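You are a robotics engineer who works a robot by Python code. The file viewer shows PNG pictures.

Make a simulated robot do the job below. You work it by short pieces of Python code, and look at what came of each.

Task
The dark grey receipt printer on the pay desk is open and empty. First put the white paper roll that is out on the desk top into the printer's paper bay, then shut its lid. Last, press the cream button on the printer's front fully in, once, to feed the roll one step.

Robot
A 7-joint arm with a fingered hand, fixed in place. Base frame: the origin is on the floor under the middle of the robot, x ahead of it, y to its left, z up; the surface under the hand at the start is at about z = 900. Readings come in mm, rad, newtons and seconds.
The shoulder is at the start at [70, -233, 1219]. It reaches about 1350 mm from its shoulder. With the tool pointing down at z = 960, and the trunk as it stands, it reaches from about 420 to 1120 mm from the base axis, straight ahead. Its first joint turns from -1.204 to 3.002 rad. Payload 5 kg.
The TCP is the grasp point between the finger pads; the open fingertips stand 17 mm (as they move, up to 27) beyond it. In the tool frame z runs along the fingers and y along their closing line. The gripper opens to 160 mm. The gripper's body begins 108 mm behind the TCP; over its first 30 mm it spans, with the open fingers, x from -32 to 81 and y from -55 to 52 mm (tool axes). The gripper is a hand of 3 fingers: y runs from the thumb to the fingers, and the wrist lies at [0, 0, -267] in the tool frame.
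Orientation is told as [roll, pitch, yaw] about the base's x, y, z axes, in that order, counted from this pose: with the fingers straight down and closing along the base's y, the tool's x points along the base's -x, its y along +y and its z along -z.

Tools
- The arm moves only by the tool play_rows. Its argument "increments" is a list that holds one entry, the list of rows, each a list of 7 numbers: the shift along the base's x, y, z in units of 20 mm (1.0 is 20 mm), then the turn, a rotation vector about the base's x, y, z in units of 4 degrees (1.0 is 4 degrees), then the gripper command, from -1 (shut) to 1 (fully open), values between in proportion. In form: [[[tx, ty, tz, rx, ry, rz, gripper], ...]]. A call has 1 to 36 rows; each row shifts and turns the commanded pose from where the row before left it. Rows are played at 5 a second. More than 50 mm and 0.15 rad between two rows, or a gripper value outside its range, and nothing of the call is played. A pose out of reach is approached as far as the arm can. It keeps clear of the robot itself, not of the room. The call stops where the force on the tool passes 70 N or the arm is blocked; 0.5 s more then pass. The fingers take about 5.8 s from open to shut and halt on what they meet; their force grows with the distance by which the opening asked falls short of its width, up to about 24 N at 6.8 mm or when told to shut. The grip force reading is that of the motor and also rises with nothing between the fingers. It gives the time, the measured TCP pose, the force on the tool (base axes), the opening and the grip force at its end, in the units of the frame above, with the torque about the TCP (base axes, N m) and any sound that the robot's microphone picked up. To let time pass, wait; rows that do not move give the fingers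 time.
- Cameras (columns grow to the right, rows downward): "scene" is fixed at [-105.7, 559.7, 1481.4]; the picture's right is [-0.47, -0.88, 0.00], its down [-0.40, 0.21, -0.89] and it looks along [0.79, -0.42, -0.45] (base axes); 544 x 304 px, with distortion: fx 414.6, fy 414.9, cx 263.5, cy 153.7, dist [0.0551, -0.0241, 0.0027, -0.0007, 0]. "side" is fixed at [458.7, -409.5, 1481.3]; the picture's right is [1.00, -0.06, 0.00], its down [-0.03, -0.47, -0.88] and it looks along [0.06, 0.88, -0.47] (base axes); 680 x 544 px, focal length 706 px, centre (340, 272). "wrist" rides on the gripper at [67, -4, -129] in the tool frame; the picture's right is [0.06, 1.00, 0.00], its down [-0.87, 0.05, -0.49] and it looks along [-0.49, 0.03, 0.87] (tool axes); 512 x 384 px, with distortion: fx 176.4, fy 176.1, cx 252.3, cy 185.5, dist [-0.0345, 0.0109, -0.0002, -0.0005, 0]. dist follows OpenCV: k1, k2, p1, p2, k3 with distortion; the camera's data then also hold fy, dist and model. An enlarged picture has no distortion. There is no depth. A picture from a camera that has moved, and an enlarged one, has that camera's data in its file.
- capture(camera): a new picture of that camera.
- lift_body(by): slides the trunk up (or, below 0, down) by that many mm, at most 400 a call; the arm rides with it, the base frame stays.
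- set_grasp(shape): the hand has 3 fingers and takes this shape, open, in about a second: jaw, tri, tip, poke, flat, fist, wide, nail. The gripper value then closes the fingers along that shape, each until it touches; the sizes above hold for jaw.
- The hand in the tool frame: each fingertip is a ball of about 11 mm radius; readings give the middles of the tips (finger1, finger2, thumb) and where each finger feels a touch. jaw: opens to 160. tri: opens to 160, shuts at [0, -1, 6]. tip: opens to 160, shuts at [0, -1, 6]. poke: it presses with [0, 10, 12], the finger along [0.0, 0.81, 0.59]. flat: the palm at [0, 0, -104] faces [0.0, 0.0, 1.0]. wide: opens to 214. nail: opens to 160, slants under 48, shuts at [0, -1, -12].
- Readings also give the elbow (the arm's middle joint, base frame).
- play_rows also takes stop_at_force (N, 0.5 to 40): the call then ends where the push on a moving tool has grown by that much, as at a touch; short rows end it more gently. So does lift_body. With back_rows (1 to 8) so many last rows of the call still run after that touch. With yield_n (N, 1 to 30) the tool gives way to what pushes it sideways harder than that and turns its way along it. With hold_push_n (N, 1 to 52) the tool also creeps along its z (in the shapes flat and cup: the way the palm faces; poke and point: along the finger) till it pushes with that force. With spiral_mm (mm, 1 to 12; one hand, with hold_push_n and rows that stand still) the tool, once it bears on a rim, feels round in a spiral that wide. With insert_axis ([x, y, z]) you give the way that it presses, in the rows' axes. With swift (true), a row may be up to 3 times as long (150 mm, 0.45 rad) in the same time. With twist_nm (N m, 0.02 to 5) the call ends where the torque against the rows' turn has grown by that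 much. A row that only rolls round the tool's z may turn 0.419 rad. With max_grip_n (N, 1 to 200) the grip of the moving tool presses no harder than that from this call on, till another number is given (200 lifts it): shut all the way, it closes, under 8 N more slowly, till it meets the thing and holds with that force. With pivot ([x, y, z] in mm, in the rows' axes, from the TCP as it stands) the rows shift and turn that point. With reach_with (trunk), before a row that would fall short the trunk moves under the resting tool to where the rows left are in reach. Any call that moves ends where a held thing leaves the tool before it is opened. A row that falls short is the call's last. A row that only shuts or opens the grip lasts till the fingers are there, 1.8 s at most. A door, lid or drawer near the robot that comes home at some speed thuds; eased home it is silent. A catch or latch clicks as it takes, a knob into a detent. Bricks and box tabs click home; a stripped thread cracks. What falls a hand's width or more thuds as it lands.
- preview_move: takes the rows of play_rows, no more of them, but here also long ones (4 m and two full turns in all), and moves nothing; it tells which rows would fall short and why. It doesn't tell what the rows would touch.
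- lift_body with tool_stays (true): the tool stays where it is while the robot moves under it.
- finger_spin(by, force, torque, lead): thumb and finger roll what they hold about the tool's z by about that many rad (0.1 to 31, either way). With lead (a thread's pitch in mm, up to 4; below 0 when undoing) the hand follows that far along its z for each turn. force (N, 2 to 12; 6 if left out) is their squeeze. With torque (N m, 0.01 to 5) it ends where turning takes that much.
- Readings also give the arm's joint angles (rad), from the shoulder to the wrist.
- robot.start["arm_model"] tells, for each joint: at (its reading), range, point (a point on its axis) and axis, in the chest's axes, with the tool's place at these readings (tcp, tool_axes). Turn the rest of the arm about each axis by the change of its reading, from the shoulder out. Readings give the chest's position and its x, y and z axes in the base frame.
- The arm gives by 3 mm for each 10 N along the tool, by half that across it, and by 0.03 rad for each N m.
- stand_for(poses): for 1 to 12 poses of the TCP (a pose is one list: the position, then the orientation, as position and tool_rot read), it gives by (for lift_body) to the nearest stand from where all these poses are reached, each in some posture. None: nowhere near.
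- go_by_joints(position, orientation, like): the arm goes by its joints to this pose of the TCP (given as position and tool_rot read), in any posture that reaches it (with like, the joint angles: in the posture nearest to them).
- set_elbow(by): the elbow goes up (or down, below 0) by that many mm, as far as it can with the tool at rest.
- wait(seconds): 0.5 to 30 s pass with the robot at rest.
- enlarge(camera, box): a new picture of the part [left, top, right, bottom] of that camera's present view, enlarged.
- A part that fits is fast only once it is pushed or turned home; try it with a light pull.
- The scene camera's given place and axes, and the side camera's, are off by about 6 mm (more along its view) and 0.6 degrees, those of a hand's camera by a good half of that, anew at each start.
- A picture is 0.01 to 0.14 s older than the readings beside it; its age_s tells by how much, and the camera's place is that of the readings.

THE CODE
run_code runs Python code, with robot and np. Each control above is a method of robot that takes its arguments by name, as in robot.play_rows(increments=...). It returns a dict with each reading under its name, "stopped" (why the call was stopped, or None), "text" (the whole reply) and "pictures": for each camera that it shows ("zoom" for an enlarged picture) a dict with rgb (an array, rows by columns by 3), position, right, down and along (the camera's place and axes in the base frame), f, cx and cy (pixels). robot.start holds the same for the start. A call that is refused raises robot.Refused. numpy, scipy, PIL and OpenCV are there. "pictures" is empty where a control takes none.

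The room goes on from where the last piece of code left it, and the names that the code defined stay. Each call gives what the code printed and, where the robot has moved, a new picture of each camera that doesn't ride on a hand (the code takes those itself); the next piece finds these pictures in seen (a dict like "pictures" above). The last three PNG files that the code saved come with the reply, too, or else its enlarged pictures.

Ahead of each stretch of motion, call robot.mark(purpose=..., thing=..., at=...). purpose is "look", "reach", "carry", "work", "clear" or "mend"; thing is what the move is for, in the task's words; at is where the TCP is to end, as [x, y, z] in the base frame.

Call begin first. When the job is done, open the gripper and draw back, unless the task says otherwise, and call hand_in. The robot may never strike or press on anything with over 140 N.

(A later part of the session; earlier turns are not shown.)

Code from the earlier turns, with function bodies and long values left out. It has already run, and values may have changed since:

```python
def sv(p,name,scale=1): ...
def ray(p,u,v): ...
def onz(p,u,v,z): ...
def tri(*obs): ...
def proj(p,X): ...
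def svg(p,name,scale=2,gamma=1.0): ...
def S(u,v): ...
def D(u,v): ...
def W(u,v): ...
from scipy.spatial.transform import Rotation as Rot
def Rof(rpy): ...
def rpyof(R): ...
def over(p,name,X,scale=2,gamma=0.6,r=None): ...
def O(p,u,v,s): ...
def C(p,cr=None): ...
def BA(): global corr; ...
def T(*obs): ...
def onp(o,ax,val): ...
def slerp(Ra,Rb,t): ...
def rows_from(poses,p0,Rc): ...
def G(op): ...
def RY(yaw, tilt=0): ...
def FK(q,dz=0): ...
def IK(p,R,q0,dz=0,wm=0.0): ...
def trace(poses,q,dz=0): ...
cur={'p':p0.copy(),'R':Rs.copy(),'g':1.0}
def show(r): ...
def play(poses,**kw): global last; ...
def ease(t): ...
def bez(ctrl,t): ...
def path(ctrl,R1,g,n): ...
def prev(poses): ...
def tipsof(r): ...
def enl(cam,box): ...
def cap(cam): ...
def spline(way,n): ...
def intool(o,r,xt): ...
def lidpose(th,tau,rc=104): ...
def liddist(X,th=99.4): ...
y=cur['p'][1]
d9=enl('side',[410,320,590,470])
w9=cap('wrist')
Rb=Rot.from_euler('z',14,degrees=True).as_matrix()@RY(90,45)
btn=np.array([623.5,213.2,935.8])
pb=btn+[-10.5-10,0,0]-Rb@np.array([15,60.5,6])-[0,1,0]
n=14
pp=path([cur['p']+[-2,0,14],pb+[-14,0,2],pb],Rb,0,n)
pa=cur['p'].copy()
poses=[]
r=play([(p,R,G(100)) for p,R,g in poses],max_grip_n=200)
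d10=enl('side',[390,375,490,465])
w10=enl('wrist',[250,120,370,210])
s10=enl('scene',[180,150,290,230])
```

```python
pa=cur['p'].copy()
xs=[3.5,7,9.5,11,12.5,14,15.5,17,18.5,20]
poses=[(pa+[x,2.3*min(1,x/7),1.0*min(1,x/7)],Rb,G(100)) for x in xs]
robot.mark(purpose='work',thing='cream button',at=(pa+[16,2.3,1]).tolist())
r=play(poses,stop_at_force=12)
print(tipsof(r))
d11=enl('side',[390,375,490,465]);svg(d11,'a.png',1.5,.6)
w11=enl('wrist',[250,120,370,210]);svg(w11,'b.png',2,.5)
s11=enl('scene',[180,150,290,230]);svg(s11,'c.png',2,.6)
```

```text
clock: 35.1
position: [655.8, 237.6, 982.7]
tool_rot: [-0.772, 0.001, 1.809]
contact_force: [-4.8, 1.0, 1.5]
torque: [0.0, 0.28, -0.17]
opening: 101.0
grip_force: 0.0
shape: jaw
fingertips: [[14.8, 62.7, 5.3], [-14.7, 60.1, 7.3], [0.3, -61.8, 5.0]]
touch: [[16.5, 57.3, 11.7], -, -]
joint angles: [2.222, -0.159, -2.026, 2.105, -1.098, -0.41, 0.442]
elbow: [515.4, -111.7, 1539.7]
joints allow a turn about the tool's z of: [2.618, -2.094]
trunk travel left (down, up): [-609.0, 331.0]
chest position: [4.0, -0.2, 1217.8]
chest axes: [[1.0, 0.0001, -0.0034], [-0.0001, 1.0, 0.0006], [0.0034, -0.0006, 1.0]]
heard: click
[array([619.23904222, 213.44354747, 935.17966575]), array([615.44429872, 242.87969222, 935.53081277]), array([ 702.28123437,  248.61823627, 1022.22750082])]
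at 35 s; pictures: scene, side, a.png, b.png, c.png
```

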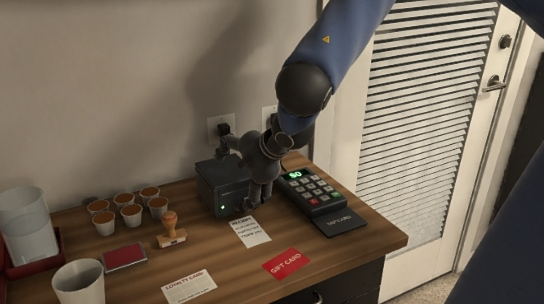

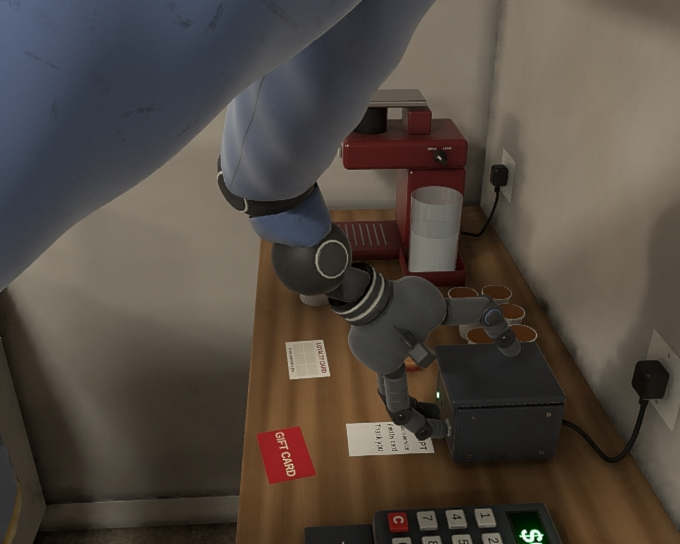

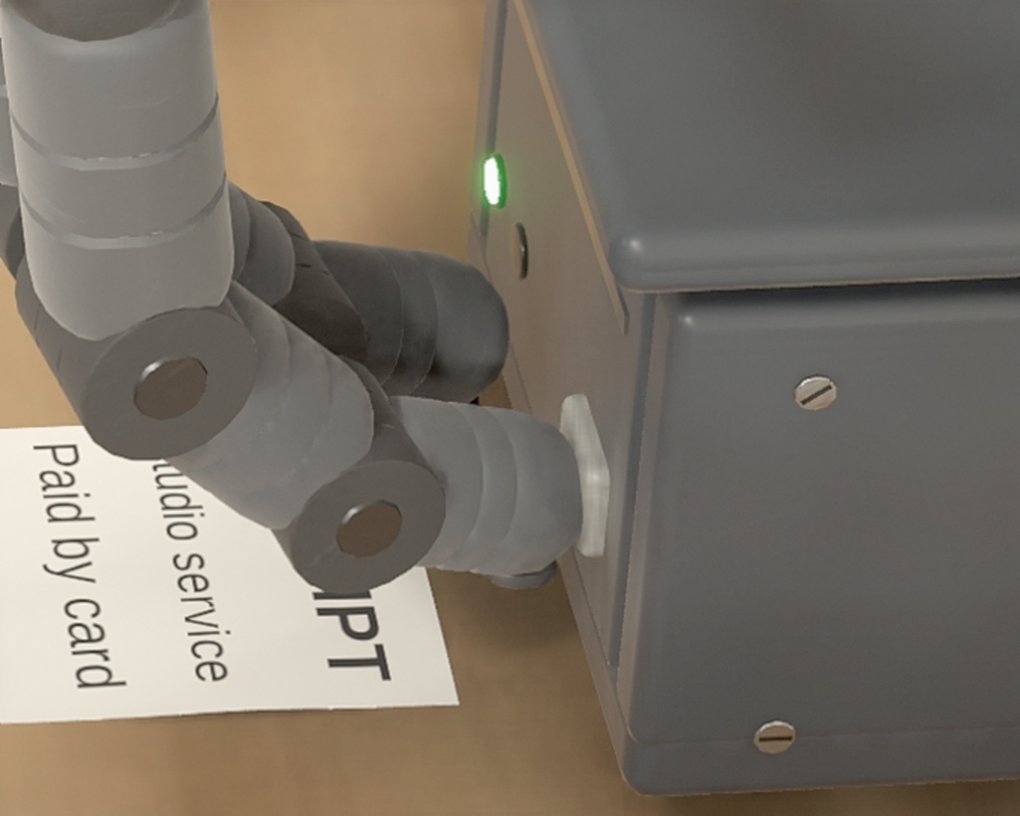

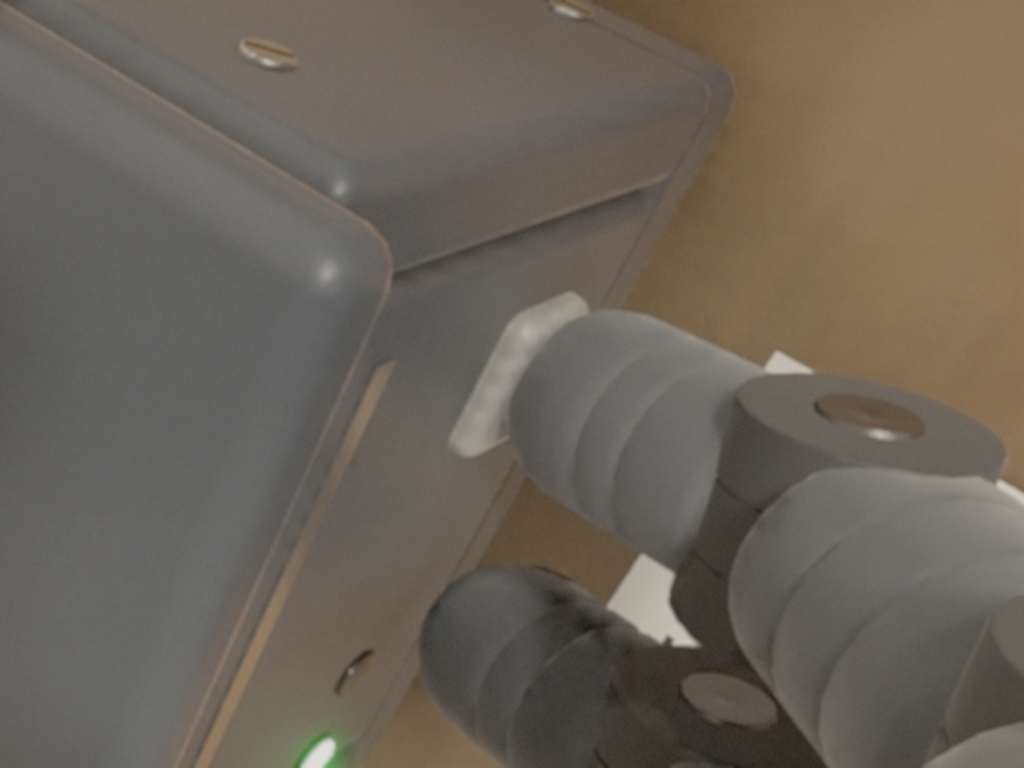

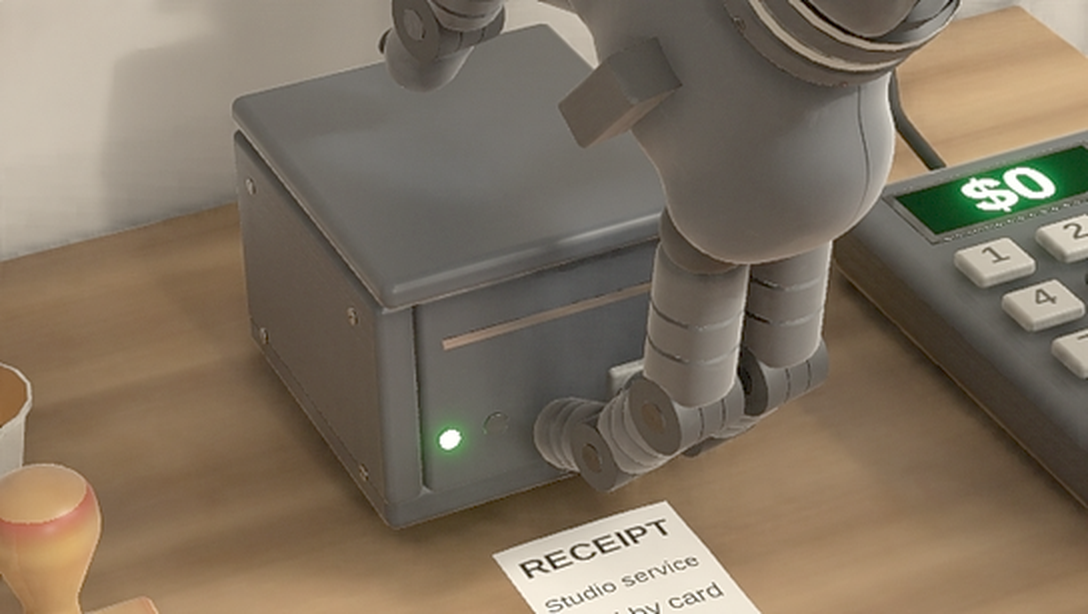

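```python
pa=cur['p'].copy();pe=np.array([560,240,1075.])
Re=Rot.from_euler('z',14,degrees=True).as_matrix()@RY(90,30)
poses=path([pa+[-55,0,0],pe],Re,1.0,13)
poses=[(p,R,G(100) if i<2 else 1.0) for i,(p,R,g) in enumerate(poses)]
pv=robot.preview_move(increments=[rows_from(poses,cur['p'],cur['R'])])['text'];print(pv)
if 'every row is in reach' in pv:
    robot.mark(purpose='clear',thing='cream button',at=pe.tolist())
    r=play(poses)
    d12=enl('side',[330,310,600,500]);svg(d12,'a.png',1.5,.6)
    s12=enl('scene',[170,140,310,260]);svg(s12,'b.png',2,.6)
    svg(cap('wrist'),'c.png',2,.6)
```

```text
every row is in reach
fingertips at the last pose, as now bent (base frame): [[514.0, 212.0, 1036.0], [510.0, 242.0, 1037.0], [616.0, 253.0, 1099.0]]
clock: 38.5
position: [562.9, 239.6, 1073.5]
tool_rot: [-0.524, 0.001, 1.815]
contact_force: [0.5, 0.1, -0.5]
torque: [-0.04, -0.02, 0.01]
opening: 159.3
grip_force: 0.0
shape: jaw
fingertips: [[15.1, 91.7, 6.8], [-15.1, 91.3, 6.2], [-0.2, -91.6, 5.1]]
joint angles: [2.34, -0.066, -1.799, 2.131, -1.131, 0.019, 0.403]
elbow: [477.5, -160.8, 1601.3]
joints allow a turn about the tool's z of: [2.618, -3.491]
trunk travel left (down, up): [-609.0, 331.0]
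chest position: [4.2, -0.5, 1217.4]
chest axes: [[1.0, 0.0, -0.0036], [0.0, 1.0, 0.0008], [0.0036, -0.0008, 1.0]]
at 39 s; pictures: scene, side, a.png, b.png, c.png
```

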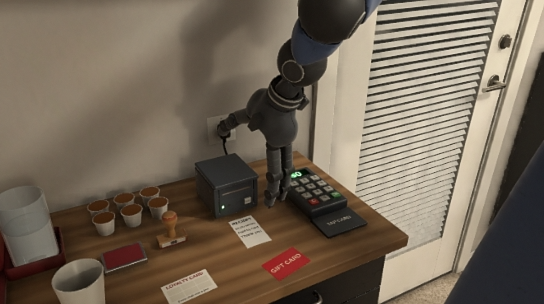

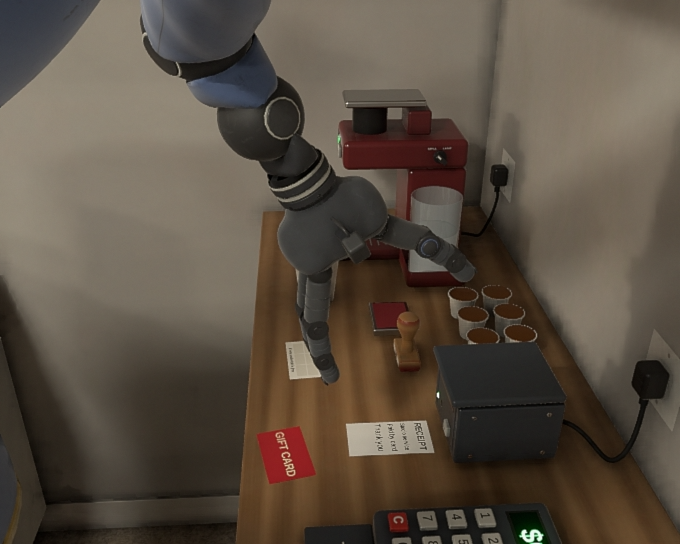

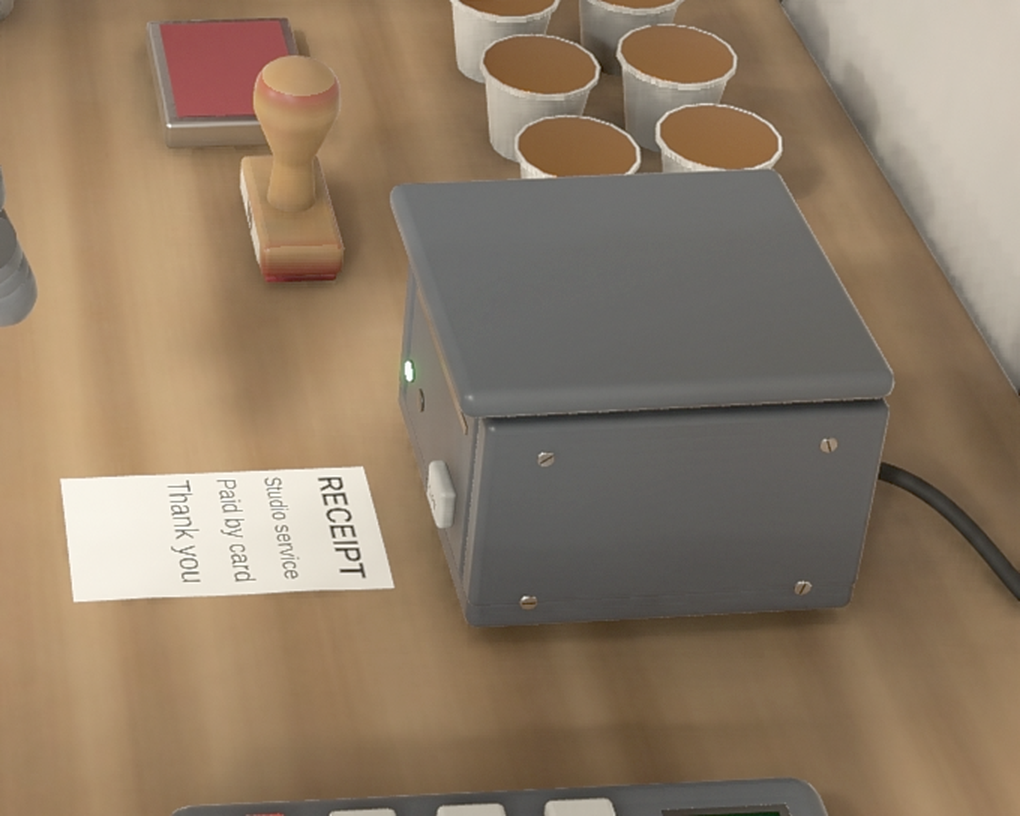

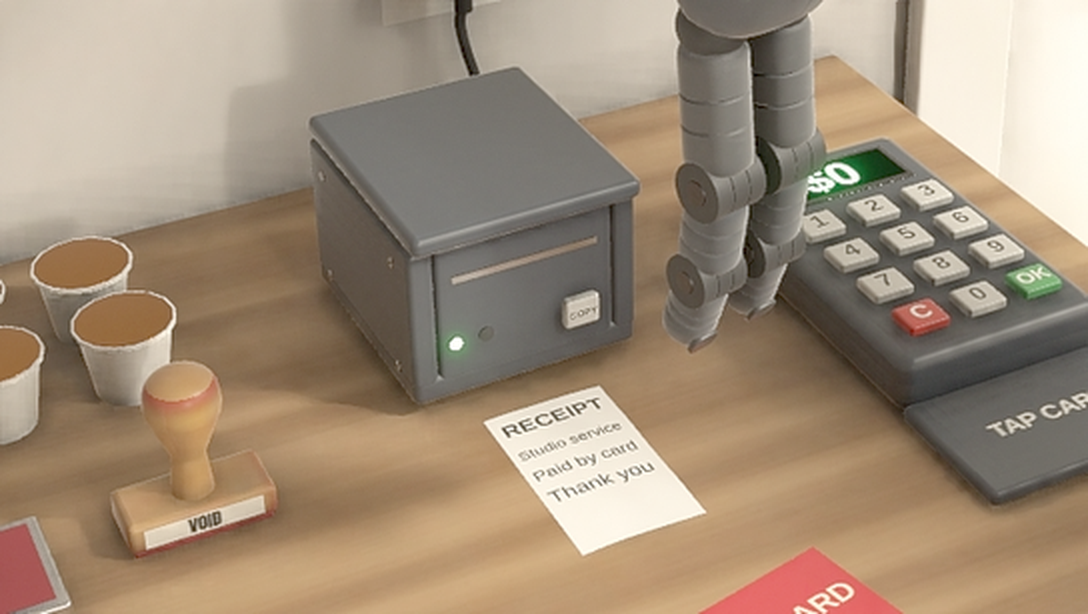

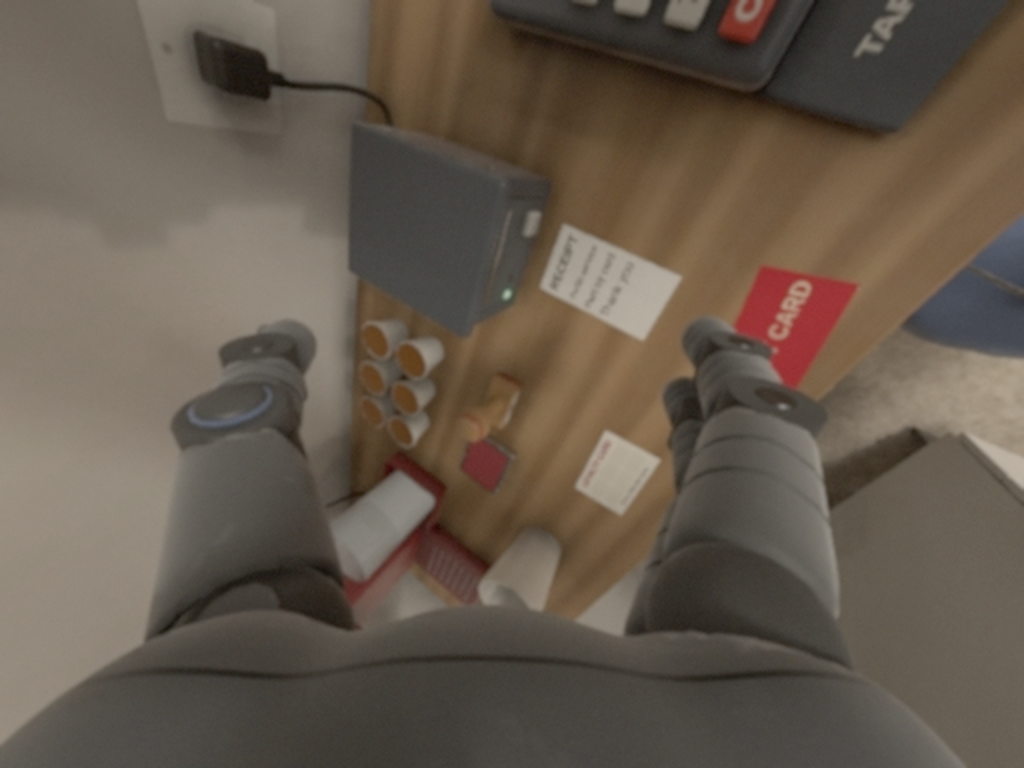

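Request:
hand_in()

```text
Handed in.
```

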